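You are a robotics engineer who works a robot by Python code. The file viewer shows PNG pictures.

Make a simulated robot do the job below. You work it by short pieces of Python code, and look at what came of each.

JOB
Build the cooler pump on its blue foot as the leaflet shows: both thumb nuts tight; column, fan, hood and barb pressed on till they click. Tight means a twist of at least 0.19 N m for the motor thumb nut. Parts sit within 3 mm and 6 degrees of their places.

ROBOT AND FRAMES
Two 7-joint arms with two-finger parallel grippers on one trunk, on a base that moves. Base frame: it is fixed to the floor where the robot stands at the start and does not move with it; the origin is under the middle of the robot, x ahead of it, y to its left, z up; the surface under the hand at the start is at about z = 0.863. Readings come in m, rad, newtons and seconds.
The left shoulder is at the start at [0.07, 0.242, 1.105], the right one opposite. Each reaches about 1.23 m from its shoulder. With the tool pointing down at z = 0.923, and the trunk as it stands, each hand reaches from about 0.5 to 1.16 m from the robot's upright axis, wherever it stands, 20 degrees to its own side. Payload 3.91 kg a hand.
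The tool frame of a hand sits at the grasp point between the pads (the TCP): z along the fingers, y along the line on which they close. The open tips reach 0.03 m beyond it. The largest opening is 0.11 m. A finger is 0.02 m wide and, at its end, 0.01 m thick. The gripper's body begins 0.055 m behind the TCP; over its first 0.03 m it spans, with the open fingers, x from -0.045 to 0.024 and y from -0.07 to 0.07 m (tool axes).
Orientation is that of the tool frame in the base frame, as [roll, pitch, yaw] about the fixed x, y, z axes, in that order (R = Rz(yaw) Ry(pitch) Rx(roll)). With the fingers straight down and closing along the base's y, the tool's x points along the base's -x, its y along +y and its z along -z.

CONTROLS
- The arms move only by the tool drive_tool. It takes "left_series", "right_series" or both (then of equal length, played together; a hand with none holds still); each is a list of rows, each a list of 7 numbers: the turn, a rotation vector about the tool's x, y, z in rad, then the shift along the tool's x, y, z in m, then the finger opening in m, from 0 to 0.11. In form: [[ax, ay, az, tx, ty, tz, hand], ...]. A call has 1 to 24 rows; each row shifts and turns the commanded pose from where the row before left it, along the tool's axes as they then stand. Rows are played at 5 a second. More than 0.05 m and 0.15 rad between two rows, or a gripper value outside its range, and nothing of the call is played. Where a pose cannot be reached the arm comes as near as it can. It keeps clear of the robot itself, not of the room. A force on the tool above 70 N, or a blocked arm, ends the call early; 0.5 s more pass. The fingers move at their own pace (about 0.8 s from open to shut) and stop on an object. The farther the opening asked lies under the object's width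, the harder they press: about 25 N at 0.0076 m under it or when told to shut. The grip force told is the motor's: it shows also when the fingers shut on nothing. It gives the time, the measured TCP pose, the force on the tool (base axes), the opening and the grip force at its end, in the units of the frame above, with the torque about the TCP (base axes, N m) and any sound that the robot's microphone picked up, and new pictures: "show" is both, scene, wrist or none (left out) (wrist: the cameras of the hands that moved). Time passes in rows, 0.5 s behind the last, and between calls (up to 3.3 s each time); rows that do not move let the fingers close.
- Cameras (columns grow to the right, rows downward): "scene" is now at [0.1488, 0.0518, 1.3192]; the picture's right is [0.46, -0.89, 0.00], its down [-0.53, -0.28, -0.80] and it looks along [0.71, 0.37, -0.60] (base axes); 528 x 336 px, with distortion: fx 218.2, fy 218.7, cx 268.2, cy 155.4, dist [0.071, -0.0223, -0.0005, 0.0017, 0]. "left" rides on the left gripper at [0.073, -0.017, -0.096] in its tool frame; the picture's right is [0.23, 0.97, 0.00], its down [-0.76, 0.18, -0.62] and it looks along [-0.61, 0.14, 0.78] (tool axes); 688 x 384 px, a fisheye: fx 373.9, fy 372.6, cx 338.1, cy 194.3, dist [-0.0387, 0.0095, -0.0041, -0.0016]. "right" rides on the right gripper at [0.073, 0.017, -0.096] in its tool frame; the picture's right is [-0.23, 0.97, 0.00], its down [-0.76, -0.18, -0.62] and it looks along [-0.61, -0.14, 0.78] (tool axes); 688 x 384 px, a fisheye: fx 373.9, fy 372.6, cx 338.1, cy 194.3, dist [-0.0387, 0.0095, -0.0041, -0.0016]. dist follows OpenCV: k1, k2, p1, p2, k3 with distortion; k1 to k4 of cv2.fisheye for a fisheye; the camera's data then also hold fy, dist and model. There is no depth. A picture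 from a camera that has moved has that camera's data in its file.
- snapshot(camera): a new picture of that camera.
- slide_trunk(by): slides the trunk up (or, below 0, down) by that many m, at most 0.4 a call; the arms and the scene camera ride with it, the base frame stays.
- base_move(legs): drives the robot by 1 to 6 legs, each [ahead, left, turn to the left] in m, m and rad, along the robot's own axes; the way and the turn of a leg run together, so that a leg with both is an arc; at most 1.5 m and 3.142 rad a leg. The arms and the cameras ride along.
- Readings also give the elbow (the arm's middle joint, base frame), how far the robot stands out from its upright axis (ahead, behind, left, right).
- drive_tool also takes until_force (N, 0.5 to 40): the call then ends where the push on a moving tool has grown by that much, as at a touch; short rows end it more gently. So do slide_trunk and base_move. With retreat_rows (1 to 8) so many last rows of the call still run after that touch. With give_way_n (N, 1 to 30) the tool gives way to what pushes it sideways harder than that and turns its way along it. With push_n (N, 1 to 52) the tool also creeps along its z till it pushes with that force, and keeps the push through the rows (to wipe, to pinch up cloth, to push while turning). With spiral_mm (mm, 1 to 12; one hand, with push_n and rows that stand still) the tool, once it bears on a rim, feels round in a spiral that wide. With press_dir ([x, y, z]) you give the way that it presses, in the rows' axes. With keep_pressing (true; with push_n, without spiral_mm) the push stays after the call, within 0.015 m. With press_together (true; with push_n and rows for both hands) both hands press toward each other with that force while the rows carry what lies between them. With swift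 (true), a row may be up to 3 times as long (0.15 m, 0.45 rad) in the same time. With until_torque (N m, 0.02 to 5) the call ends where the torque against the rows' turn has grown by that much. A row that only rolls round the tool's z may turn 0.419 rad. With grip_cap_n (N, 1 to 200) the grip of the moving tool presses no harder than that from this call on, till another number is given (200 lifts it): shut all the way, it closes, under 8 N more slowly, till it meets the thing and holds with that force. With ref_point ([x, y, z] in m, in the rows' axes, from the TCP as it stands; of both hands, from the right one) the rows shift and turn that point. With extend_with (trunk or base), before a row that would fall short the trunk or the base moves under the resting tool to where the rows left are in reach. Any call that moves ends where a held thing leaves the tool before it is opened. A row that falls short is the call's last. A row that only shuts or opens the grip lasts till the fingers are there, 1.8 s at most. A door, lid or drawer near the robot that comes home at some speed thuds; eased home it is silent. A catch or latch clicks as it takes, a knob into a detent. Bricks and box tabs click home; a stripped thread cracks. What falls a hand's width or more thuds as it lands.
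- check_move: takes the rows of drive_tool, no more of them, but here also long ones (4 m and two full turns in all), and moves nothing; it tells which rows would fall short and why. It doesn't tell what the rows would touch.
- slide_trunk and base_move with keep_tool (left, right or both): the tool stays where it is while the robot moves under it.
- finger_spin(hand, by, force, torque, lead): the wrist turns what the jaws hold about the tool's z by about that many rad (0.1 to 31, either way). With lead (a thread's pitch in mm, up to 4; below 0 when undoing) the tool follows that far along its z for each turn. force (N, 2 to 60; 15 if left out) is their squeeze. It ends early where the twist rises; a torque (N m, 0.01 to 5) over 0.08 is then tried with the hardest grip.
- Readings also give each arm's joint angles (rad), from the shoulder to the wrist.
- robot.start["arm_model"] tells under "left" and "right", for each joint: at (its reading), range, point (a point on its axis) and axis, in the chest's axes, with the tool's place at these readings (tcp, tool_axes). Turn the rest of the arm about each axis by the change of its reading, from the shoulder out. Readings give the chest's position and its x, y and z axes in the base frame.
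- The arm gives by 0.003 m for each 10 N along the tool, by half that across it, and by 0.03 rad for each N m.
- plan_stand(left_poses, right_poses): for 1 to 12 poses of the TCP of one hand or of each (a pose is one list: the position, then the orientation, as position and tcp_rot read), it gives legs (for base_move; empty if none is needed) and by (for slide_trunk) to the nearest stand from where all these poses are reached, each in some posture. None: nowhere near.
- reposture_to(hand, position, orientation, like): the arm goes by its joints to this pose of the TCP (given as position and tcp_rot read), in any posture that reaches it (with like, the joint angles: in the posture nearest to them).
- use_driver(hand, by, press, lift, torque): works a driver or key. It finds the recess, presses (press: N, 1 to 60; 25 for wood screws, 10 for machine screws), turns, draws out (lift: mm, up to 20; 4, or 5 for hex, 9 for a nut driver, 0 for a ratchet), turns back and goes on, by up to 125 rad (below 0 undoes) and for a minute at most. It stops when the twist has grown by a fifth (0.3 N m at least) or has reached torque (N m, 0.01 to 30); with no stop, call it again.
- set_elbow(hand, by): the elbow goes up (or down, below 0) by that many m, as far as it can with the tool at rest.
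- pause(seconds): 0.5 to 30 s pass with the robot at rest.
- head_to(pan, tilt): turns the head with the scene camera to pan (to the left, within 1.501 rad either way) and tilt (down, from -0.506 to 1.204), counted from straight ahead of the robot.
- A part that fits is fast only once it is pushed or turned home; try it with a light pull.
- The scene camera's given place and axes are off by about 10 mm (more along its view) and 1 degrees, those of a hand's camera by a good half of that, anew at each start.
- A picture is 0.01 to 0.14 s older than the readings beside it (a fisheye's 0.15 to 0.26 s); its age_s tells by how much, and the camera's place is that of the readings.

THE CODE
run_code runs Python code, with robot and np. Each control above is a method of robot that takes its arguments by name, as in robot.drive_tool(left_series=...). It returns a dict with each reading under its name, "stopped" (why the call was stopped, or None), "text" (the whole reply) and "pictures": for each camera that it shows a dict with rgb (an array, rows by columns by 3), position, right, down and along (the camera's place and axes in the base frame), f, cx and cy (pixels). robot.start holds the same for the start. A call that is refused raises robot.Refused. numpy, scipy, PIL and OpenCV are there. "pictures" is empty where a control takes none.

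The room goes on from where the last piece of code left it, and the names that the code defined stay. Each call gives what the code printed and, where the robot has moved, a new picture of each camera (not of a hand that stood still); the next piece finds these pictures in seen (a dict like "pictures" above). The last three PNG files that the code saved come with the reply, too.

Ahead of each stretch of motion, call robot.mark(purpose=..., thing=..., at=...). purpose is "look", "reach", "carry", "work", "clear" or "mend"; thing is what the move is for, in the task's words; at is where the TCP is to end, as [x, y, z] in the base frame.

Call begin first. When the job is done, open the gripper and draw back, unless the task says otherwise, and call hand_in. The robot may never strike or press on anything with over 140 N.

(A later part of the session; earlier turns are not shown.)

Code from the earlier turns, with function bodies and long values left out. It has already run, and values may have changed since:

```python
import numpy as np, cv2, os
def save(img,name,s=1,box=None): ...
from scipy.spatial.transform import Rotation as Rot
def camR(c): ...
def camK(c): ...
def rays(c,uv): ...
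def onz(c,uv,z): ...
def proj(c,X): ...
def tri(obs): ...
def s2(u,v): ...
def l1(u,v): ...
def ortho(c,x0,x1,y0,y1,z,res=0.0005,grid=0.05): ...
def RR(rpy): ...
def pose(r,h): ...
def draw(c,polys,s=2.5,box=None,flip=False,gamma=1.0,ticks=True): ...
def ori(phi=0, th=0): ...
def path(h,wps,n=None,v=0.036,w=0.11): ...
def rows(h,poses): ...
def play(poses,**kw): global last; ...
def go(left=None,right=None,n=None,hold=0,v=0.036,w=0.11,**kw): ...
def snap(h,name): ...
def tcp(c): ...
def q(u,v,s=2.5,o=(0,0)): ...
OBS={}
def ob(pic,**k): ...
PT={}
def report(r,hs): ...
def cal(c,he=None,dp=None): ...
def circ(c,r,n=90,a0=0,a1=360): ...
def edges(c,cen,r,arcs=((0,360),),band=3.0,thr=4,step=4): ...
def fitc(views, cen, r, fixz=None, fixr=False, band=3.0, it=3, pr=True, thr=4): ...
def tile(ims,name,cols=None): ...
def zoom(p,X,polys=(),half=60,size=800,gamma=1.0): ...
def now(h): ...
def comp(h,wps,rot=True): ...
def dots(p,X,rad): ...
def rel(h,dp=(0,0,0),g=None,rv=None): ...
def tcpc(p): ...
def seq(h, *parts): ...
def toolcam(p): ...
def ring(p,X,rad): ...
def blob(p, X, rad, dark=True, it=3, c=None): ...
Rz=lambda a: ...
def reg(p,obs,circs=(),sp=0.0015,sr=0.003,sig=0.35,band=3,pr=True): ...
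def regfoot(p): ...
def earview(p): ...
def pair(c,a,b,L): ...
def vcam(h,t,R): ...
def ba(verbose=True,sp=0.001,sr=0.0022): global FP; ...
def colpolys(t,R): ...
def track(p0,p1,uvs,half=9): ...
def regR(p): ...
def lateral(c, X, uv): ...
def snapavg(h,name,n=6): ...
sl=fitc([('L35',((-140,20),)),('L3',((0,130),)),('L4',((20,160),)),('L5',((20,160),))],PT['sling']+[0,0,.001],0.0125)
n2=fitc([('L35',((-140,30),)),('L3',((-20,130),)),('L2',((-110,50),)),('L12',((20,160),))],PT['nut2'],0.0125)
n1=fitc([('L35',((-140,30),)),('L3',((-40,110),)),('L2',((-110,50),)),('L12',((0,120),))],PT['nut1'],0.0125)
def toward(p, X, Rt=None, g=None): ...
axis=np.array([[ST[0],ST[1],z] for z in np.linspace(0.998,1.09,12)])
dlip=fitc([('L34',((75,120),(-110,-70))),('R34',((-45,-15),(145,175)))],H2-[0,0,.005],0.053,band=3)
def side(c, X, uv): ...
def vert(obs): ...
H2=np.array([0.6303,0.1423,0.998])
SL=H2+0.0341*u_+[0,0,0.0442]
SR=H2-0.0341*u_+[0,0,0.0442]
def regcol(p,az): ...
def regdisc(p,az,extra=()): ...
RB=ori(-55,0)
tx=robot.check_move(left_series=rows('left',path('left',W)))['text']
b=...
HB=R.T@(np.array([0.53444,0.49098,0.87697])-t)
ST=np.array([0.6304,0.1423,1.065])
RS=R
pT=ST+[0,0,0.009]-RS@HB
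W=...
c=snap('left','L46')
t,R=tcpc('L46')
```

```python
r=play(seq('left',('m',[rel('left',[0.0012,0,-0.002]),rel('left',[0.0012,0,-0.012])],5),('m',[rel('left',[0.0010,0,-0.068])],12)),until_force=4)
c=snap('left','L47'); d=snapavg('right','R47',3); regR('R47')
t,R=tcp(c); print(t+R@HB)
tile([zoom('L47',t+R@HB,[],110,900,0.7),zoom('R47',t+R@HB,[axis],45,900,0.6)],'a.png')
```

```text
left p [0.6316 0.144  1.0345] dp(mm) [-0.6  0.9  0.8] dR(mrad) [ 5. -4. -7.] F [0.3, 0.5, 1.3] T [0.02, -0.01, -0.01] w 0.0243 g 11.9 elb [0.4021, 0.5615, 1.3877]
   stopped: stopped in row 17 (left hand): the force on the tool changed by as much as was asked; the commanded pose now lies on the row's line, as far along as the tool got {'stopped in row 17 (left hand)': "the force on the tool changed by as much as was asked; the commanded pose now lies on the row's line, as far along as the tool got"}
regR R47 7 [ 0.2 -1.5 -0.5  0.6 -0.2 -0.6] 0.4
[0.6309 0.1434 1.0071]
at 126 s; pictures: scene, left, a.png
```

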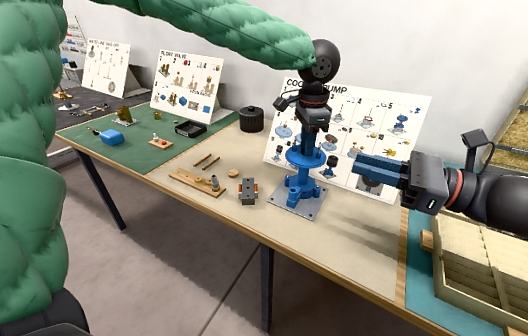

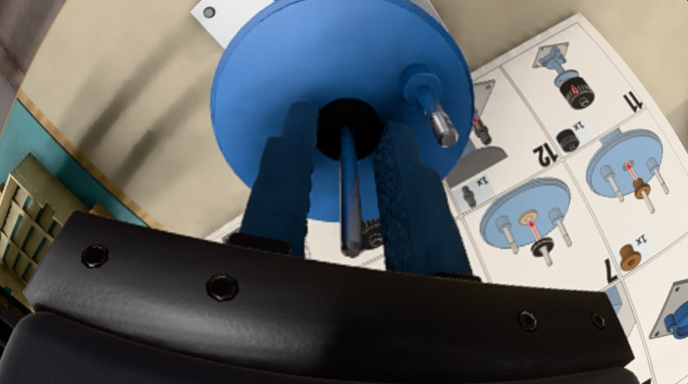

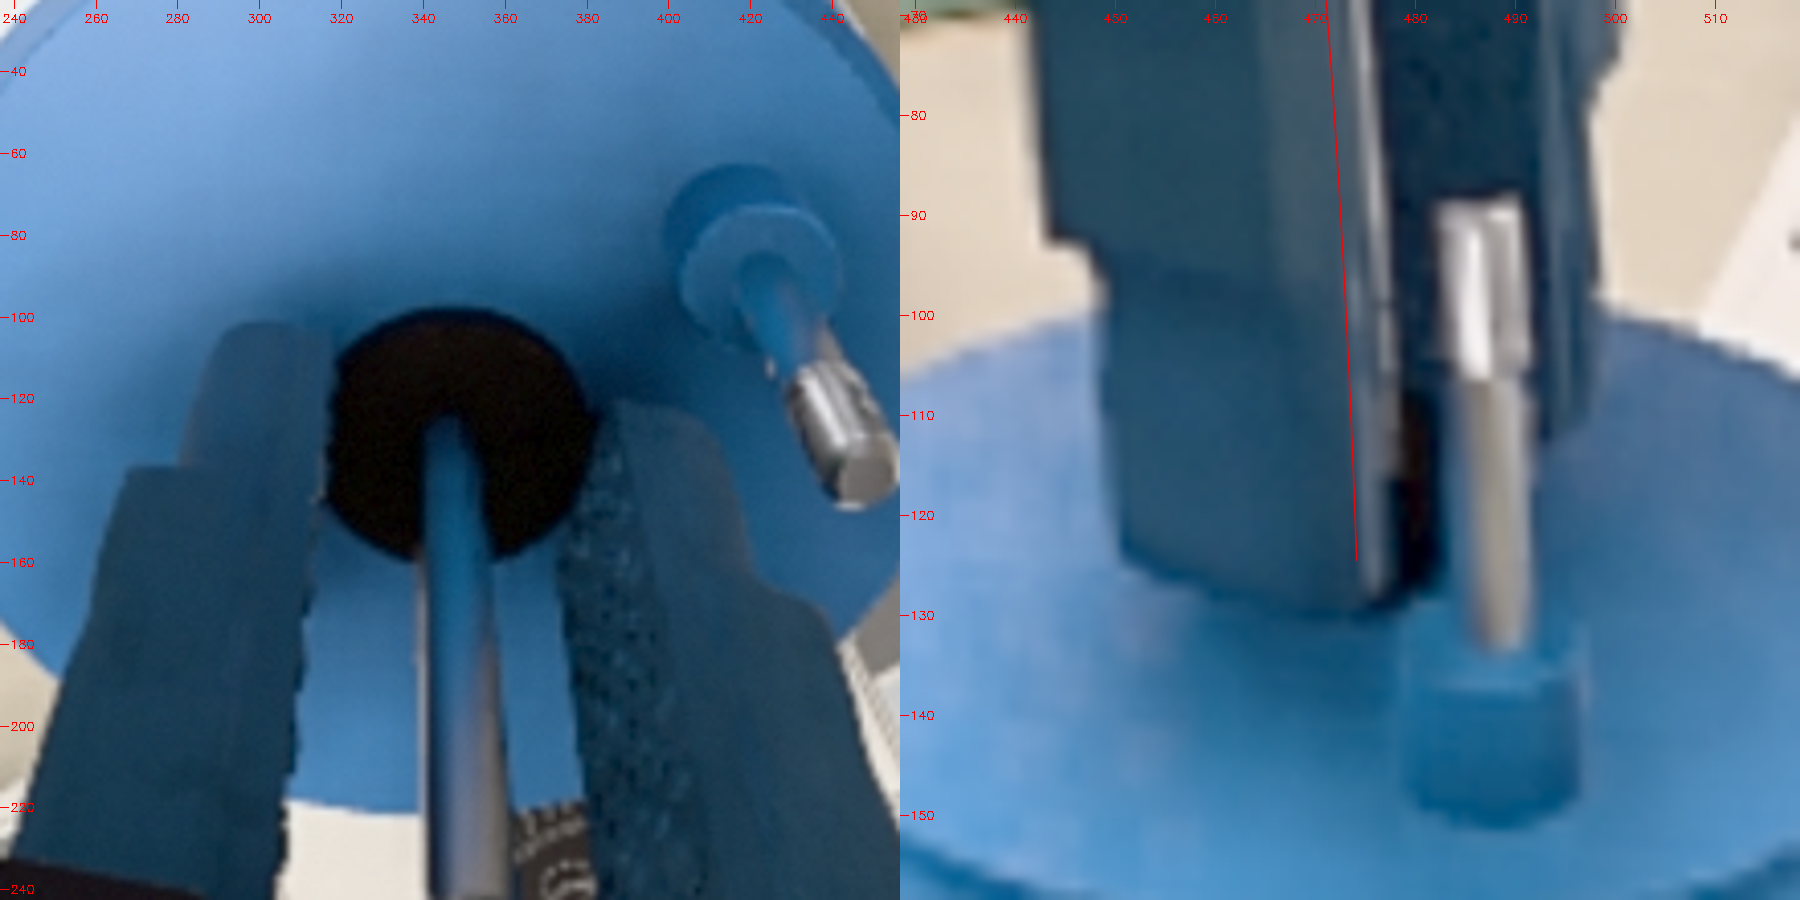

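```python
robot.mark(purpose='reach',thing='motor',at=[0.556,0.2824,0.904])
RM=ori(-62.6,0); t,R=now('left')
r=play(seq('left',('g',0.033)))
W=comp('left',[(t+[0,0,0.06],None,0.036),(t+[-0.008,0.02,0.082],None,0.06),([0.558,0.278,1.05],RM,0.11),([0.5561,0.2824,0.935],RM,0.11)])
tx=robot.check_move(left_series=rows('left',path('left',W)))['text']; print(tx); assert 'every row' in tx
r=go(left=W,hold=2,v=0.03,grip_cap_n=200)
c=snap('left','L48'); d=snapavg('right','R48',3); regR('R48')
save(draw(cal(c),[PT[n] for n in('mot_far','mot_c','mot_near')]),'l.png'); save(zoom('R48',H2+[0,0,.03],[circ(H2+[0,0,.0075],0.0128),ST],55,900,0.8),'r.png')
```

```text
left p [0.6313 0.1437 1.0342] dp(mm) [-0.3 -0.3 -0.3] dR(mrad) [ 2.  1. -0.] F [0.9, 0.6, 0.2] T [0.02, 0.02, 0.01] w 0.0332 g 0.0 elb [0.4021, 0.5615, 1.3877]
   stopped: None {'left_mean force': [0.51, -0.28, 0.35], 'right_mean force': [0.23, -0.27, -0.1]}
every row is in reach
left p [0.5551 0.282  0.934 ] dp(mm) [-1.1 -2.6  0.3] dR(mrad) [-0.  1. 10.] F [-0.3, -0.1, 0.4] T [-0.01, -0.01, -0.02] w 0.1102 g 0.1 elb [0.308, 0.6931, 1.2931]
   stopped: None {'left_mean force': [0.22, 0.06, -0.32], 'right_mean force': [-0.18, -0.14, 0.2]}
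regR R48 3 [ 0.  -0.3 -0.  -0.4  0.  -0.3] 0.07
at 130 s; pictures: scene, right, left, l.png, r.png
```

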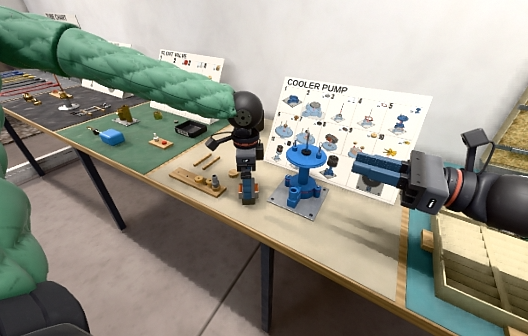

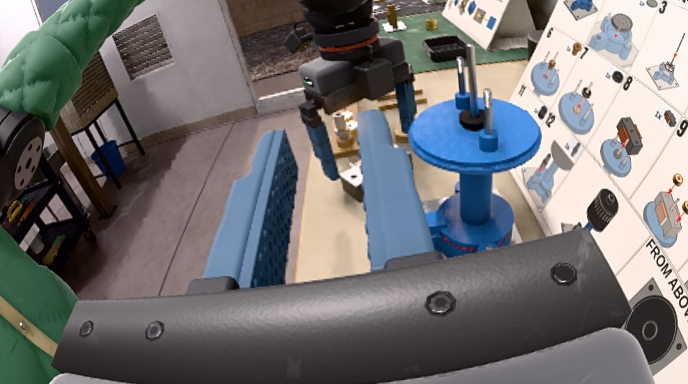

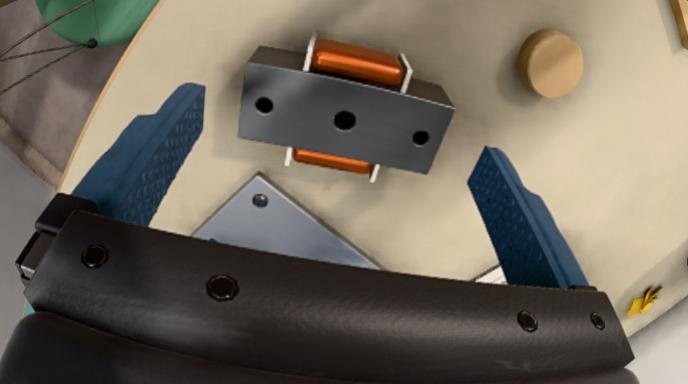

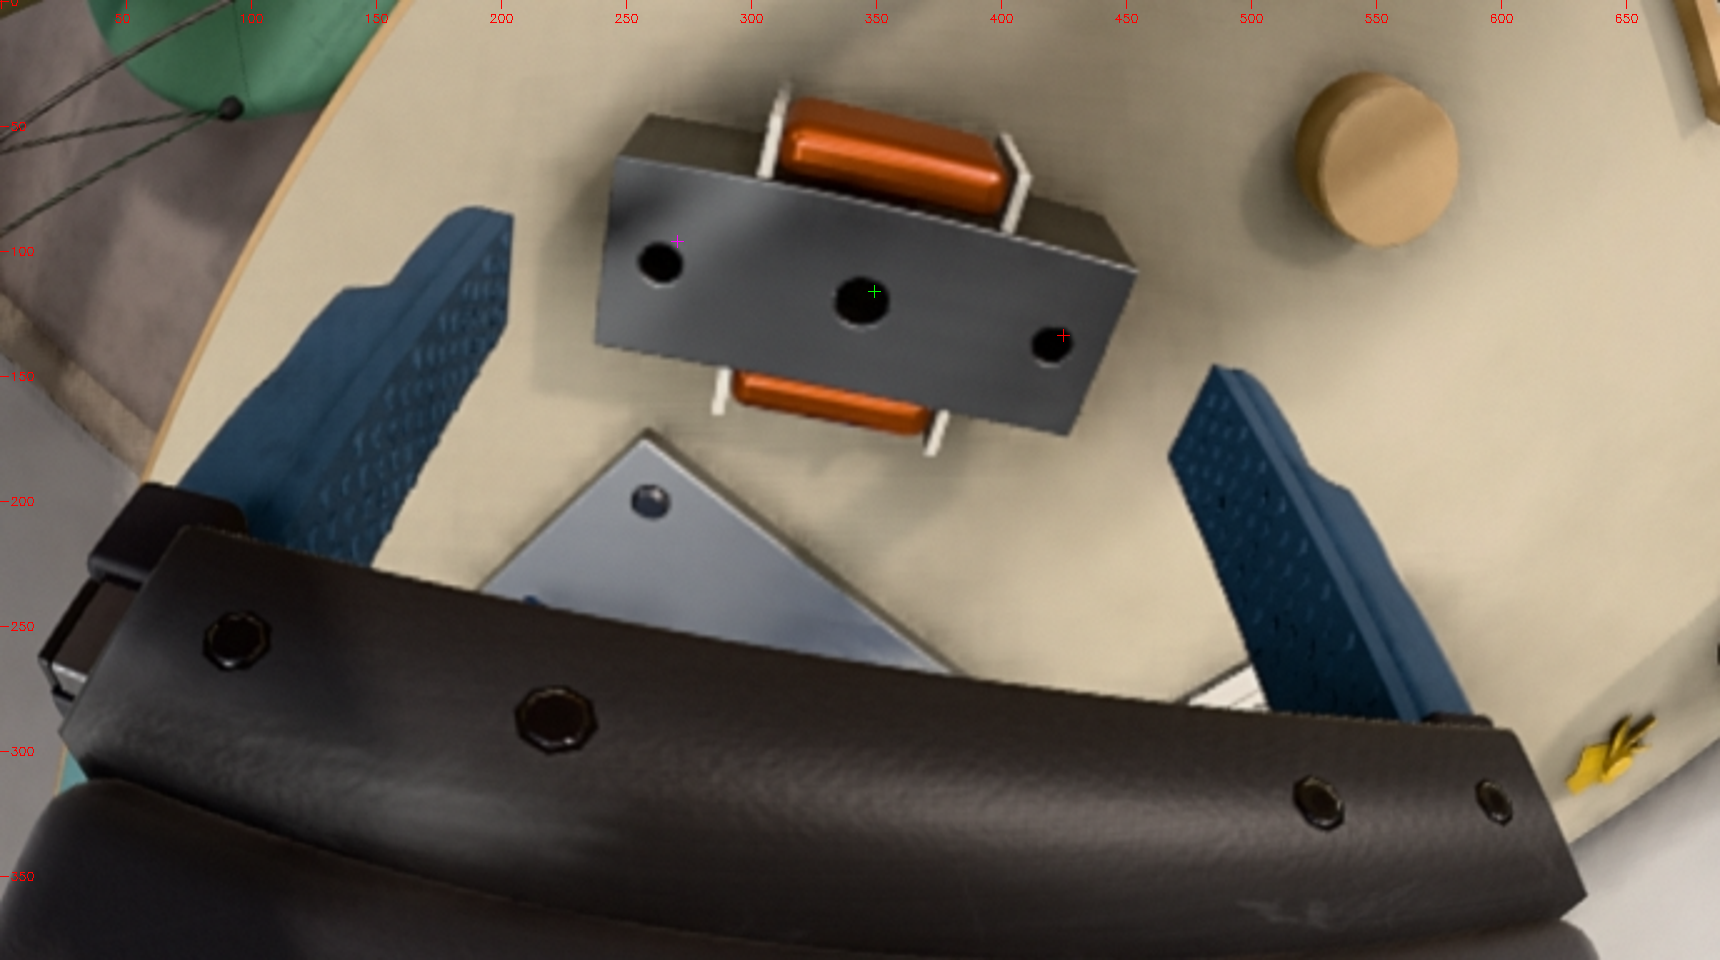

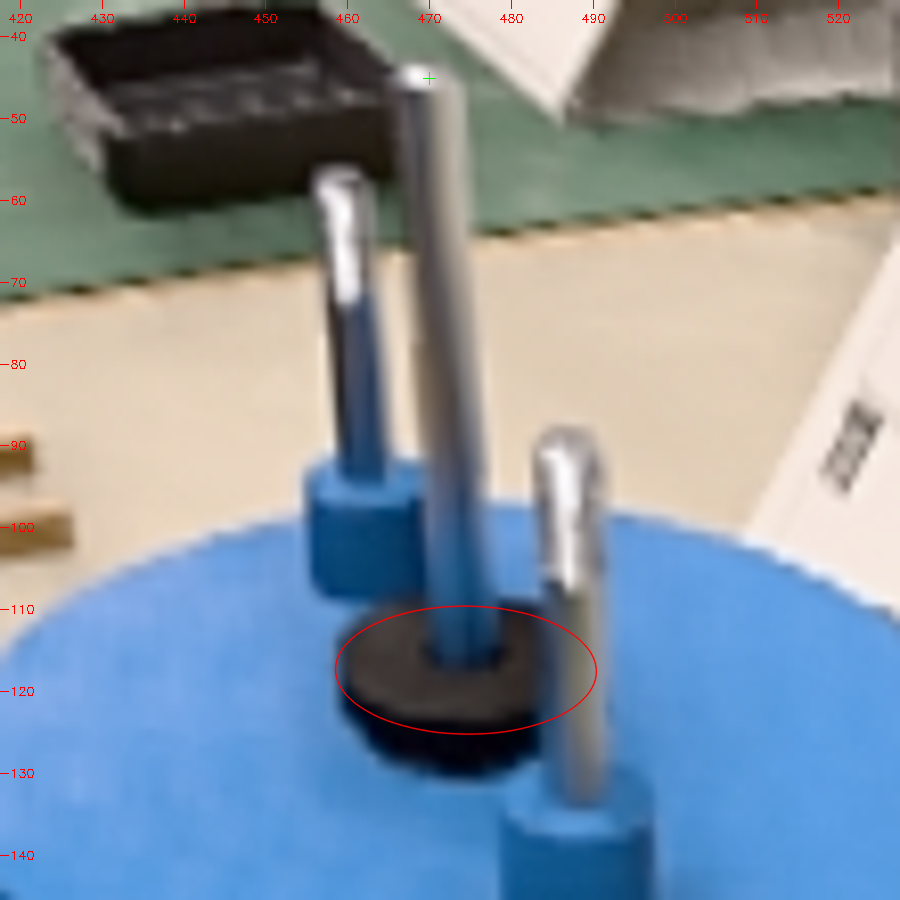

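```python
MC=np.array([0.5561,0.2824,0.8877]); MF=np.array([0.5859,0.2982,0.8877]); um=(MF-MC)/np.linalg.norm(MF-MC); print(np.linalg.norm(MF-MC),np.degrees(np.arctan2(um[1],um[0])))
MF=MC+um*0.034; MN=MC-um*0.034
reg('L48',[(MN,q(660,263)),(MC,q(861,301)),(MF,q(1052,344)),('pl_NL',q(650,502))],sr=0.004)
t,R=tcpc('L48'); RM=ori(np.degrees(np.arctan2(um[1],um[0]))-90,0); print(t,Rot.from_matrix(R@RM.T).as_rotvec())
print('fan',tri([(cal('L48'),q(1619,768)),(cal('L15'),OBS['fan']['L15']),(cal('L28'),OBS['fan']['L28'])]))
r=play(seq('left',('m',[toward('L48',MC+[0,0,0.0165],RM,0.104)],5),('h',1),('g',0.07),('h',1)))
c=snap('left','L49'); t,R=tcp(c); print(t)
save(draw(cal(c),[MN,MC,MF],gamma=0.7),'l.png')
```

```text
0.033729512300061465 27.93259518153571
reg L48 [ 0.6  1.8 -0.8  4.8 -0.7  0.9] [-0.1 -0.1  0.1  0.1 -0.   0.   0.1 -0.1] [] 
[0.5555 0.2841 0.9337] [ 0.0017 -0.0009 -0.0027]
fan (array([0.9553, 0.3506, 0.8764]), [np.float64(0.0003659050402290108), np.float64(0.00024245245338813236), np.float64(0.00034406323624514457)])
left p [0.5555 0.28   0.9051] dp(mm) [-1.3 -2.9  0.9] dR(mrad) [-1.  1.  7.] F [2.0, -0.4, 0.7] T [-0.02, 0.06, 0.08] w 0.0876 g 24.9 elb [0.3207, 0.6874, 1.2829]
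   stopped: None {'left_mean force': [0.61, 0.5, 0.04], 'right_mean force': [-0.05, 0.47, 0.09]}
[0.5545 0.2785 0.904 ]
at 132 s; pictures: scene, left, l.png
```

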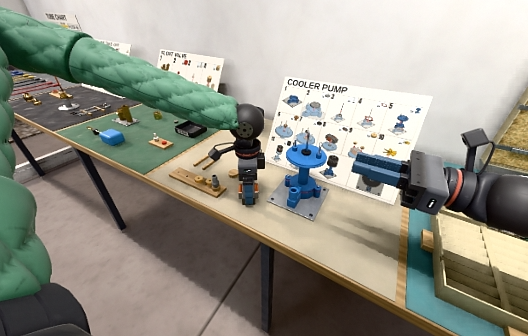

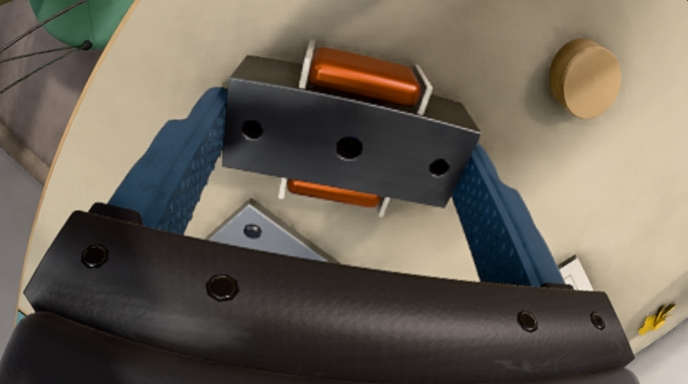

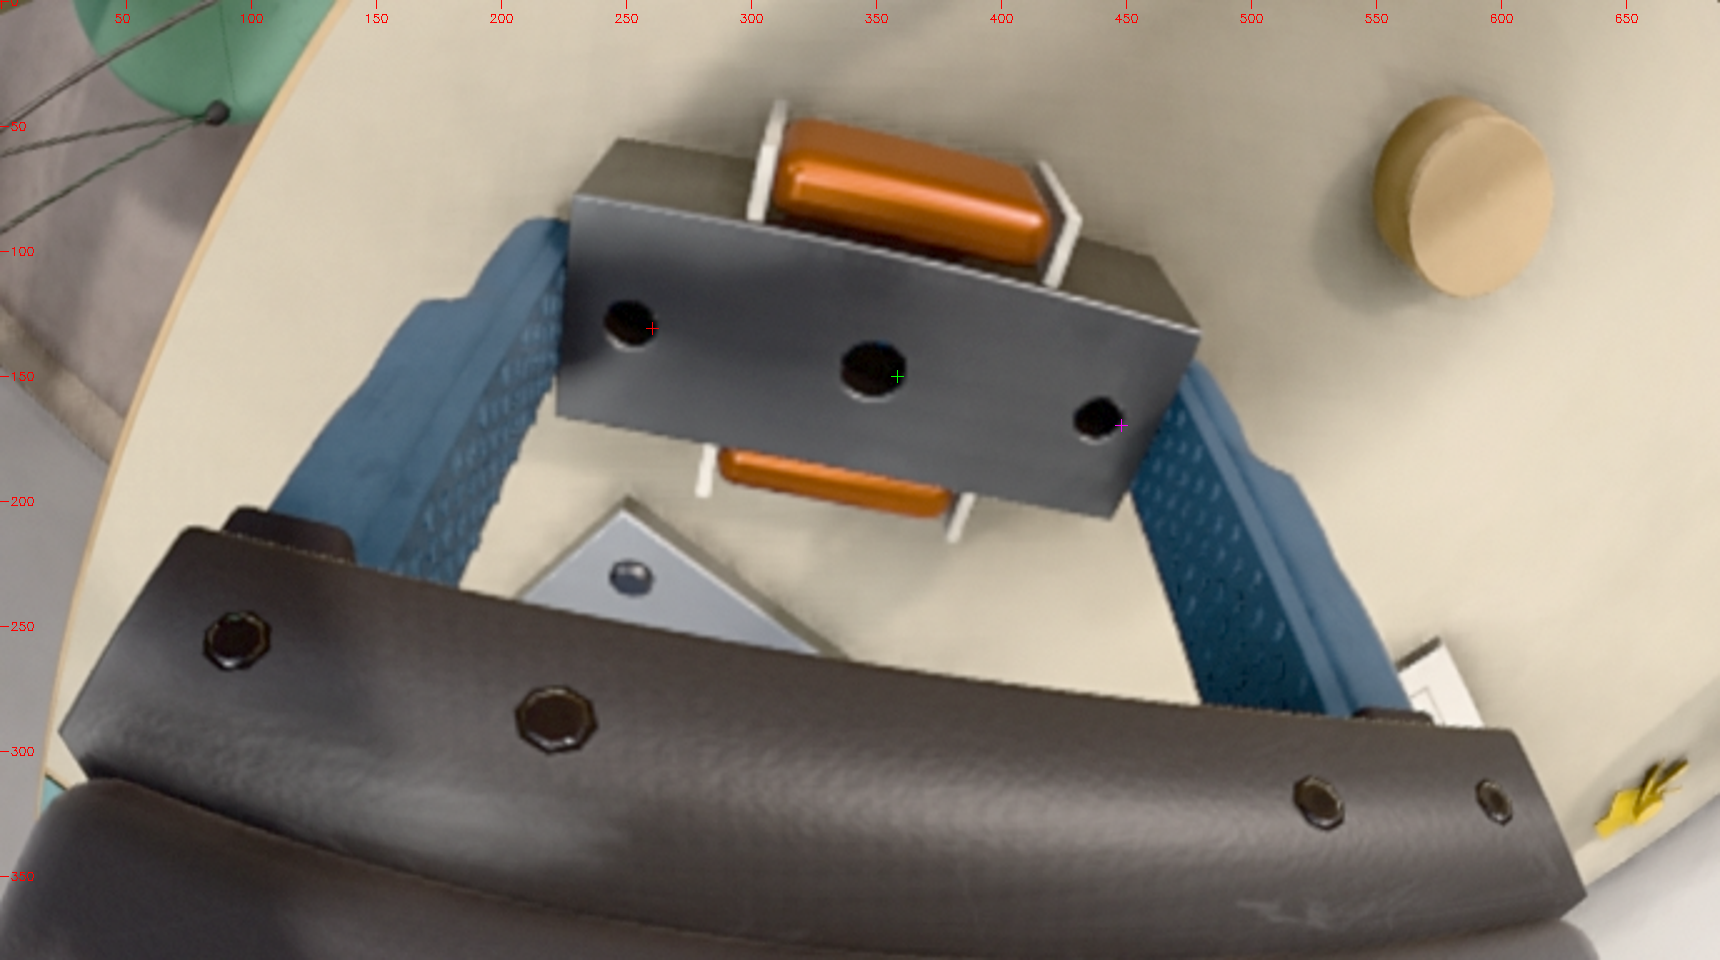

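```python
A,B=pair(cal('L49'),q(630,325),q(1099,419),0.068); print(A,B)
HM=R.T@((A+B)/2-t); am=np.degrees(np.arctan2(*(B-A)[[1,0]])); MOT_R=R.T@Rz(am-90); print(HM,am)
RT=Rz(-6.2)@MOT_R.T; pT=ST+[0,0,0.030]-RT@HM
robot.mark(purpose='carry',thing='motor',at=[0.6304,0.1423,1.05])
W=comp('left',[(t+[0.003,0,0.10],Rz(15)@R,None),([0.595,0.24,1.115],Rz(-10)@RT,None),([0.622,0.17,1.133],RT,None),(pT+[0,0,0.014],RT,None),(pT,RT,None)])
ps=seq('left',('m',W[:-1],None,0.025),('m',W[-1:],3),('h',2))
tx=robot.check_move(left_series=rows('left',ps['left']))['text']; print(tx); assert 'every row' in tx
r=play(ps)
c=snap('left','L50'); d=snapavg('right','R50',3); regR('R50'); t,R=tcp(c); print(t+R@HM)
def motpolys(t,R):
    o=t+R@HM; M=R@MOT_R; P_=[]
    for z in(0,-0.0247): P_.append(o+np.array([[.0165,.0445,z],[-.0165,.0445,z],[-.0165,-.0445,z],[.0165,-.0445,z],[.0165,.0445,z]])@M.T)
    return P_
tile([zoom('L50',ST,[ST,SL,SR]+motpolys(t,R),150,900,0.8),zoom('R50',ST,[axis]+motpolys(t,R),55,900,0.7)],'a.png')
```

```text
[0.5236 0.2644 0.8867] [0.5835 0.2965 0.8867]
[0.0022 0.0001 0.0173] 28.133079725404322
every row is in reach
left p [0.635  0.144  1.1144] dp(mm) [ 0.2 -2.4  1.9] dR(mrad) [1. 6. 5.] F [-0.8, 0.2, -6.6] T [0.03, -0.03, 0.02] w 0.0876 g 25.1 elb [0.3737, 0.5639, 1.4159]
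   stopped: None {'left_mean force': [-0.05, -0.09, -6.18], 'right_mean force': [-0.03, 0.16, 0.53]}
regR R50 6 [ 0.3 -1.4 -0.4  0.4  0.2 -0.7] 0.39
[0.6339 0.1436 1.0964]
at 137 s; pictures: scene, right, left, a.png
```

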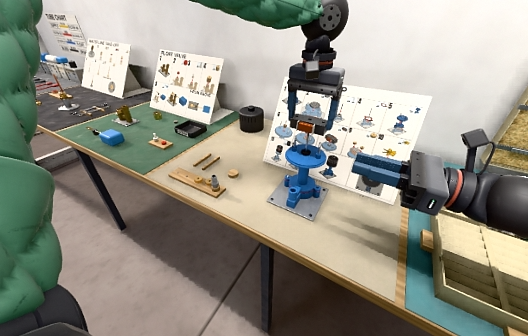

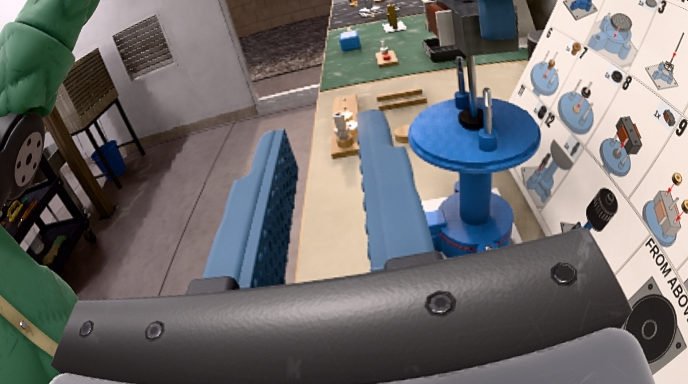

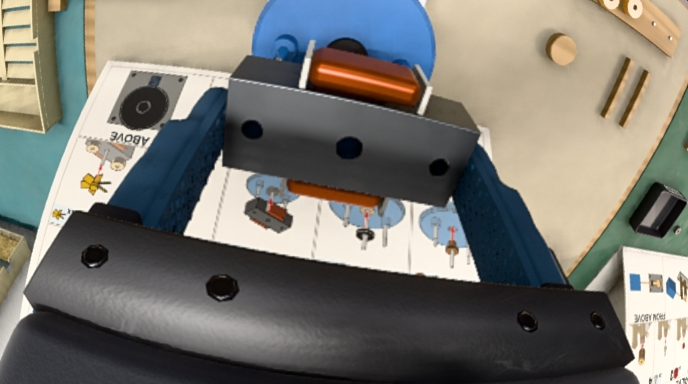

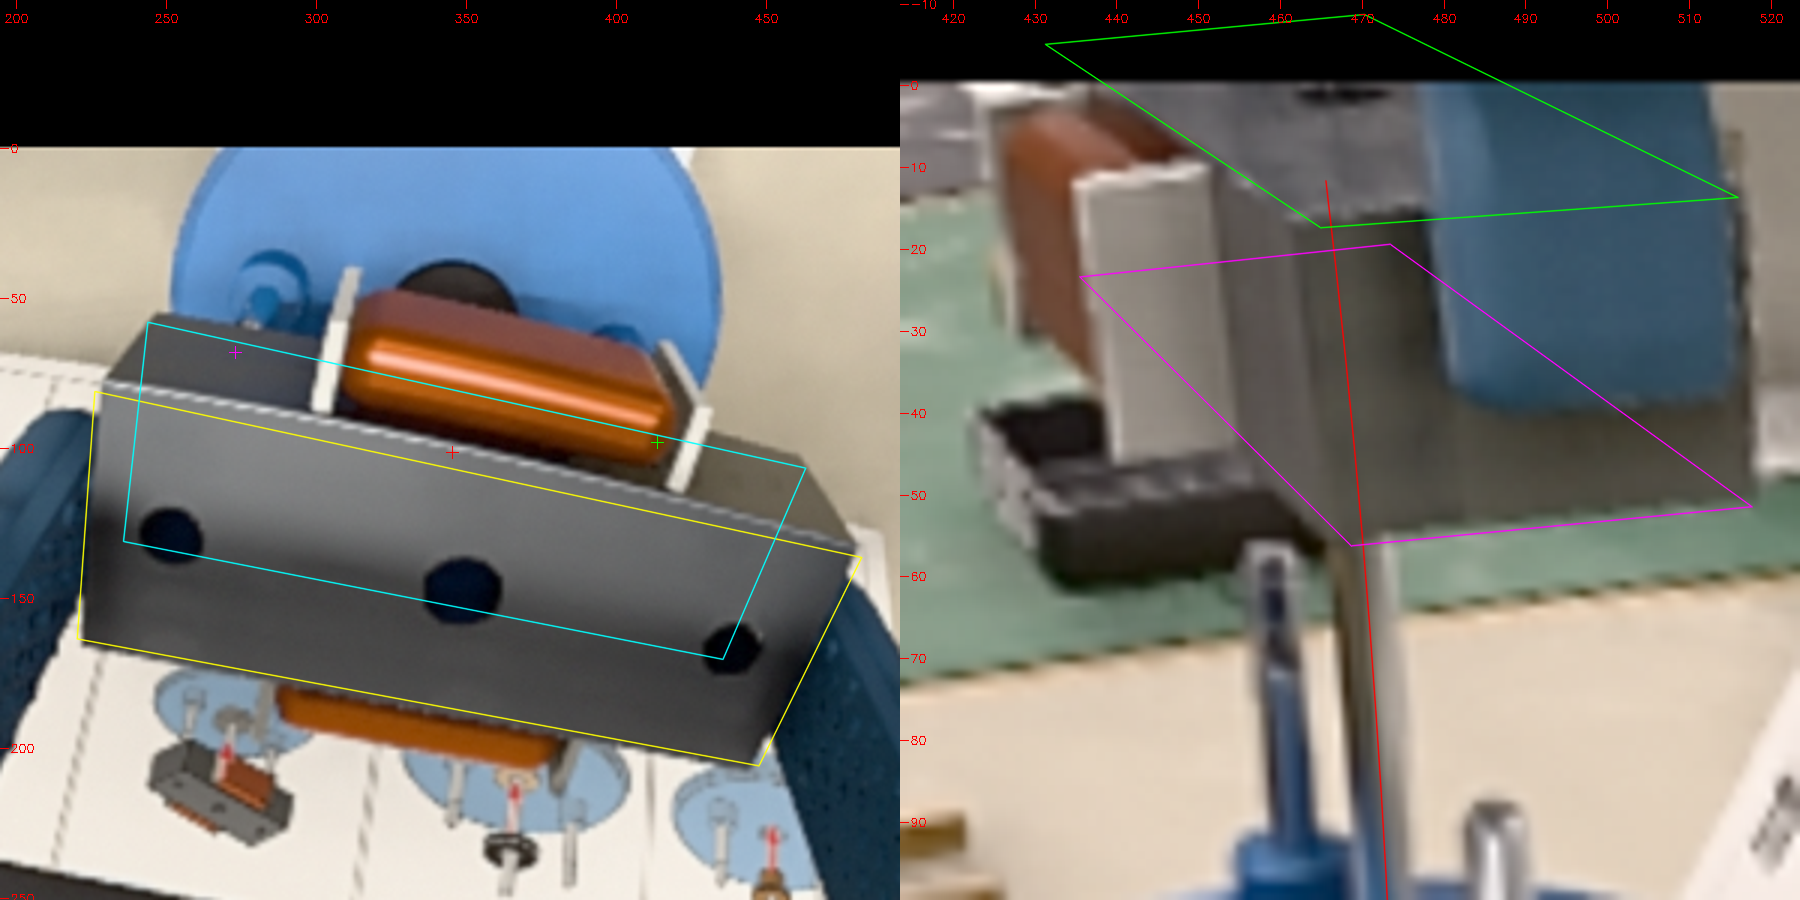

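```python
def regM(p,obs=()):
    reg(p,list(obs),[(dlip[:3],dlip[3],((90,140),(245,275)))],sr=0.002,band=4)
regM('L50',[('nut2',blob('L50',PT['nut2'],0.003))])
cl,cr=cal('L50'),cal('R50'); t,R=tcpc('L50'); print(t+R@HM,Rot.from_matrix(R@MOT_R@Rz(6.2)).as_rotvec())
hm=vert([(cl,proj(cl,t+R@HM)),(cr,(467.5,1.3))]); print(hm)
M=R@MOT_R; o=np.r_[hm,(t+R@HM)[2]]
print([lateral(cr,o+M@[sx*.0175,-.044,-0.0247],uv)[0] for sx,uv in((-1,(466,56.3)),(1,(517.8,51)))])
rv=-Rot.from_matrix(R@MOT_R@Rz(6.2)).as_rotvec(); R2=Rot.from_rotvec(rv).as_matrix()@R
dp=np.r_[ST[:2]-hm,-0.004]-(R2-R)@HM; print(dp,rv)
r=go(left=[rel('left',dp,rv=rv)],n=3,hold=1)
c=snap('left','L51'); d=snapavg('right','R51',3); regR('R51')
regM('L51',[('nut2',blob('L51',PT['nut2'],0.003))]); t,R=tcpc('L51'); print(t+R@HM,Rot.from_matrix(R@MOT_R@Rz(6.2)).as_rotvec())
tile([zoom('L51',H2,[circ(dlip[:3],dlip[3]),circ(SR-[0,0,.0332],0.007)],110,900,0.8),zoom('R51',ST,[axis],55,900,0.7)],'a.png')
```

```text
reg L50 [-0.4  0.   0.1  0.9 -0.  -1.4] [0.1 0.2] [20] 0.06
[0.6335 0.1437 1.0965] [ 0.0042  0.0042 -0.0015]
[0.6336 0.1437]
[array([-0.1 , -0.13]), array([-0.19, -0.01])]
[-0.0032 -0.0013 -0.004 ] [-0.0042 -0.0042  0.0015]
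left p [0.6322 0.143  1.1094] dp(mm) [ 0.7 -2.1  0.9] dR(mrad) [-2.  7.  5.] F [0.2, 0.6, -6.1] T [0.01, 0.0, -0.01] w 0.0876 g 25.1 elb [0.375, 0.5637, 1.418]
regR R51 6 [ 0.1 -1.3 -0.1  0.2 -0.  -0.7] 0.29
reg L51 [-1.2  2.3  0.1 -0.1  0.1  0.2] [-0.1 -0. ] [20] 0.07
[0.6305 0.1435 1.0931] [-0.0034  0.0019 -0.0019]
at 138 s; pictures: scene, left, a.png
```

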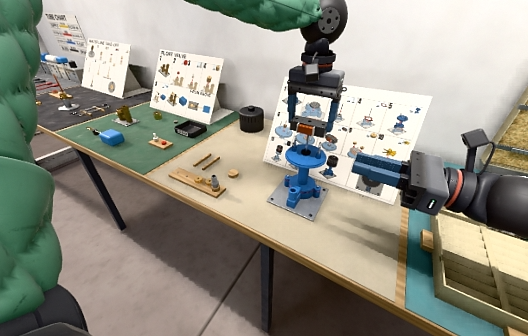

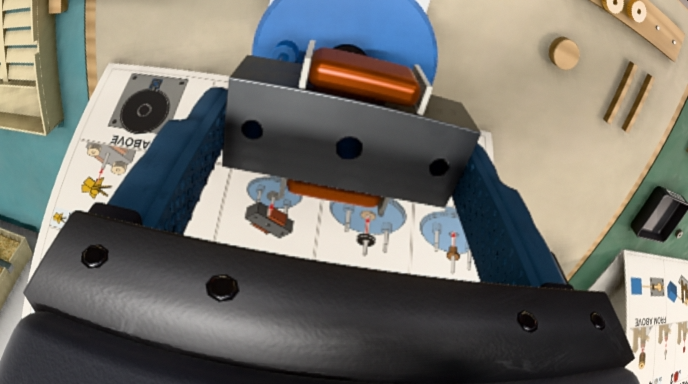

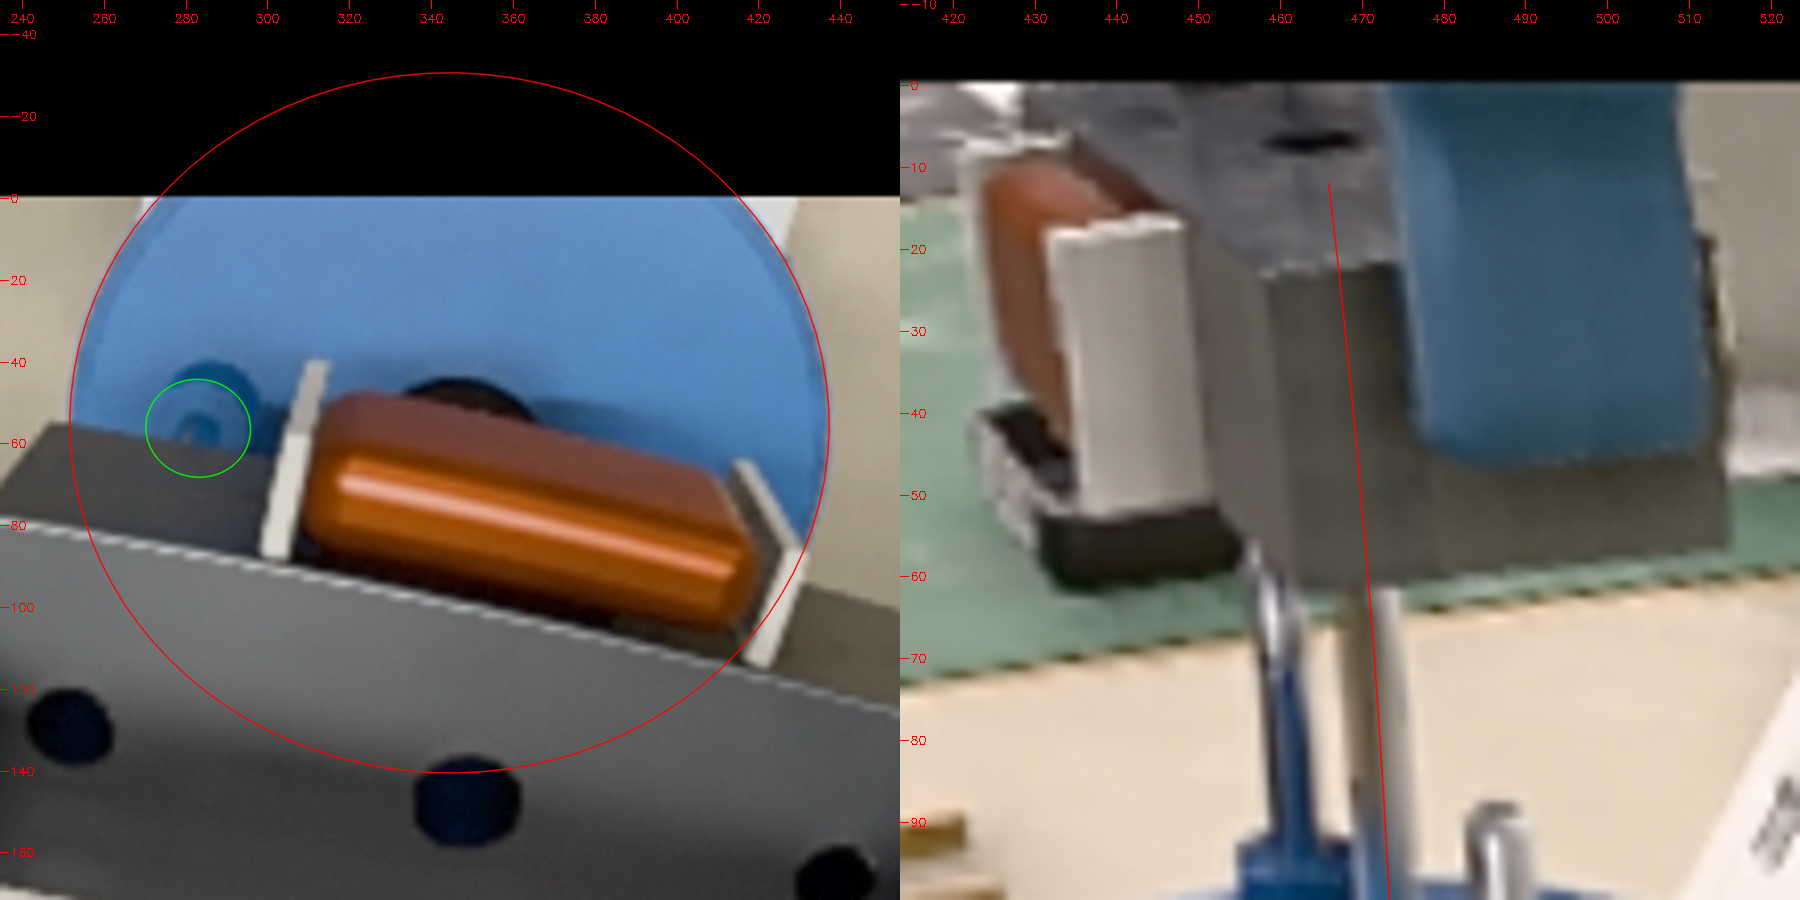

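```python
r=play(seq('left',('m',[rel('left',[0,-0.0011,-0.001]),rel('left',[0,-0.0011,-0.01])],5),('m',[rel('left',[0,-0.0011,-0.061])],13)),until_force=5)
c=snap('left','L52'); d=snapavg('right','R52',3); regR('R52'); t,R=tcp(c); print(t+R@HM)
tile([zoom('L52',t+R@HM,[circ(dlip[:3],dlip[3])],150,900,0.8),zoom('R52',t+R@HM,[axis],70,900,0.7)],'a.png')
```

```text
left p [0.6321 0.1421 1.053 ] dp(mm) [ 0.6 -1.9  5.5] dR(mrad) [-0.  7.  5.] F [-0.5, -1.4, -4.4] T [0.05, -0.01, 0.01] w 0.0876 g 24.8 elb [0.3907, 0.5612, 1.4029]
   stopped: stopped in row 18 (left hand): the force on the tool changed by as much as was asked; the commanded pose now lies on the row's line, as far along as the tool got {'stopped in row 18 (left hand)': "the force on the tool changed by as much as was asked; the commanded pose now lies on the row's line, as far along as the tool got"}
regR R52 6 [ 0.2 -1.4 -0.5  0.5 -0.3 -0.6] 0.59
[0.6305 0.1418 1.0353]
at 142 s; pictures: scene, left, a.png
```

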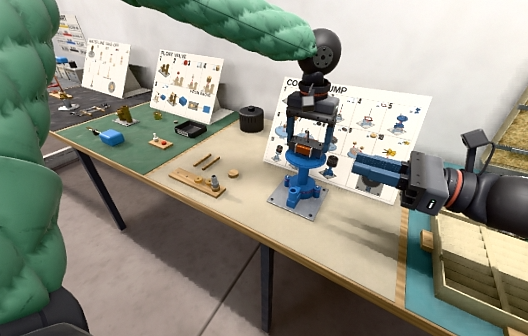

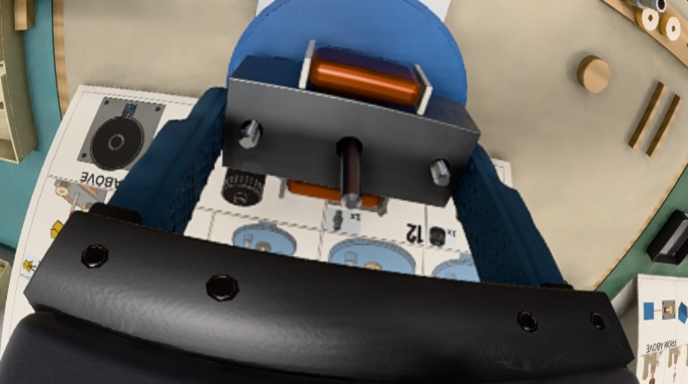

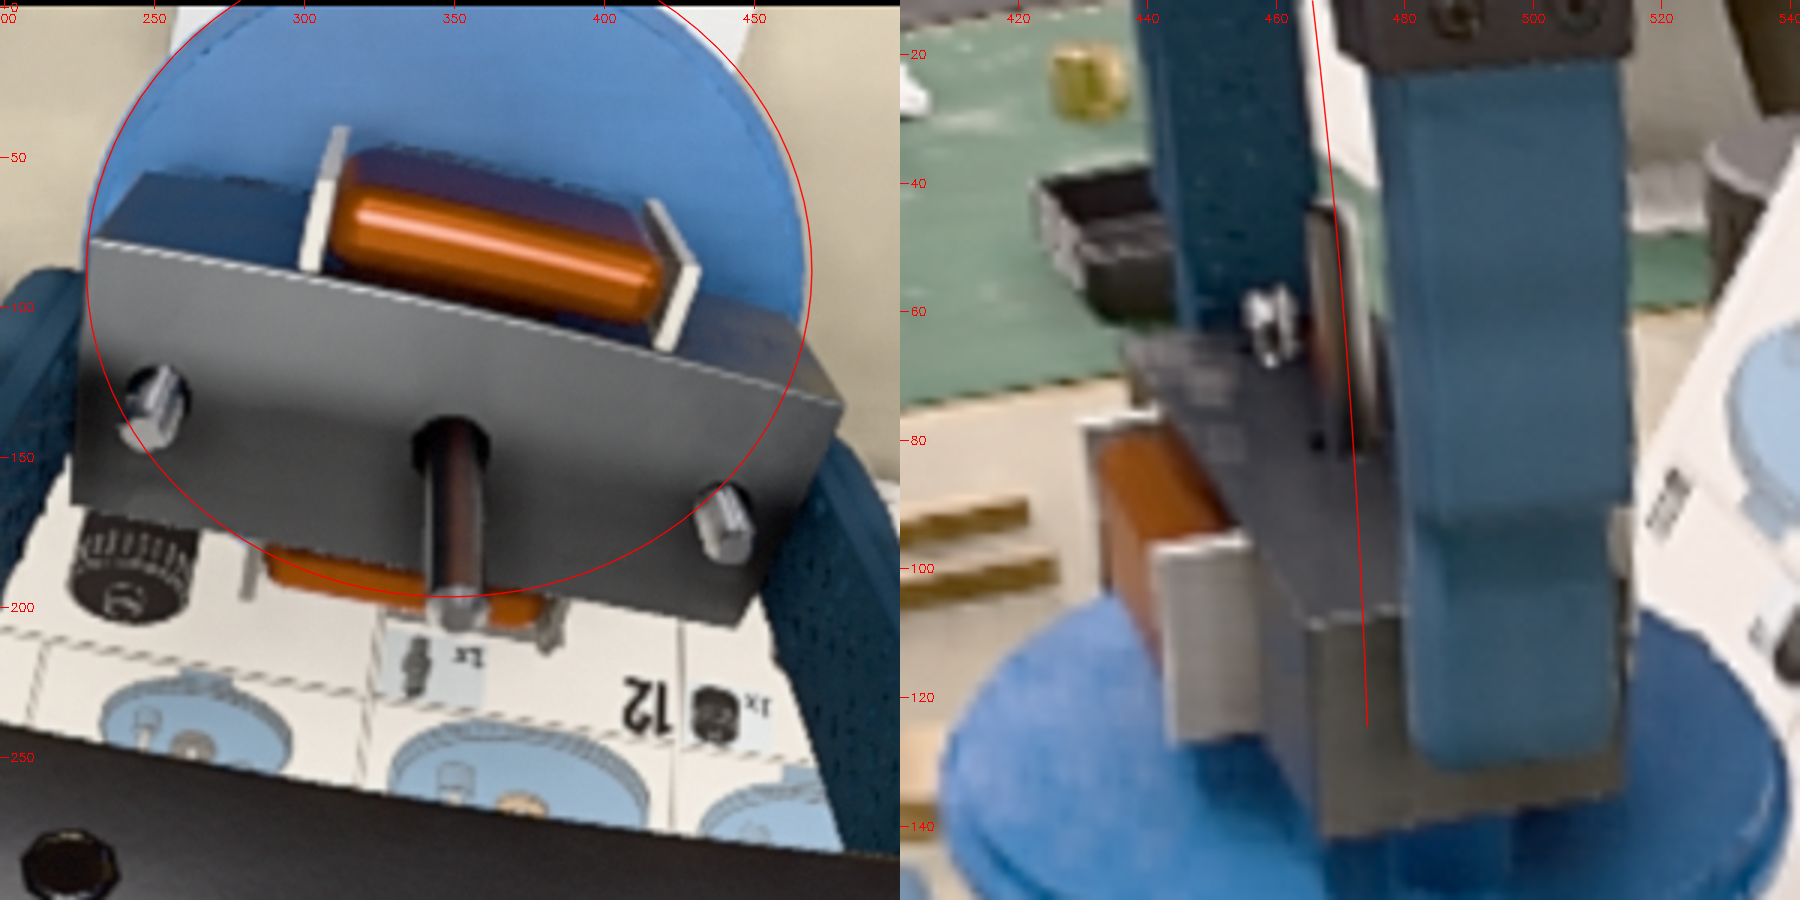

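```python
robot.mark(purpose='clear',thing='motor',at=[0.625,0.16,1.12])
r=play(seq('left',('m',[rel('left',[0,0,-0.0012])],1),('g',0.1)))
c=snap('left','L53')
robot.mark(purpose='reach',thing='thumb nut',at=[0.5333,0.4426,0.909])
t,R=now('left'); RB=ori(-55,0)
W=comp('left',[(t+[0,0,0.05],None,0.1),(t+[-0.008,0.02,0.072],Rz(-5)@R,0.09),([0.54,0.42,1.02],RB,0.04),([n2[0],n2[1],0.935],RB,0.04)])
tx=robot.check_move(left_series=rows('left',path('left',W)))['text']; print(tx); assert 'every row' in tx
r=go(left=W,hold=2,v=0.03)
c=snap('left','L54'); d=snapavg('right','R54',3); regR('R54')
save(draw(cal(c),[circ(n2[:3],n2[3]),circ(n1[:3],n1[3]),PT['barb']]),'l.png'); save(zoom('R54',H2+[0,0,.03],[ST,SL,SR],70,1000,0.7),'r.png')
```

```text
left p [0.6318 0.1426 1.0514] dp(mm) [-0.3  0.5 -0.4] dR(mrad) [0. 0. 0.] F [0.3, -1.1, 0.4] T [0.0, 0.01, -0.02] w 0.1001 g 0.1 elb [0.3944, 0.5618, 1.4046]
every row is in reach
left p [0.5341 0.4437 0.9321] dp(mm) [ 1.   0.1 -2.4] dR(mrad) [-3.  1.  2.] F [-0.3, -0.1, -0.9] T [-0.01, 0.0, -0.04] w 0.0395 g 0.1 elb [0.1561, 0.7769, 1.1557]
   stopped: None {'left_mean force': [-0.19, 0.04, -0.18], 'right_mean force': [0.1, -0.14, -0.32]}
regR R54 4 [ 0.1  0.5 -0.3 -0.5  0.1 -1. ] 0.53
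at 147 s; pictures: scene, right, left, l.png, r.png
```

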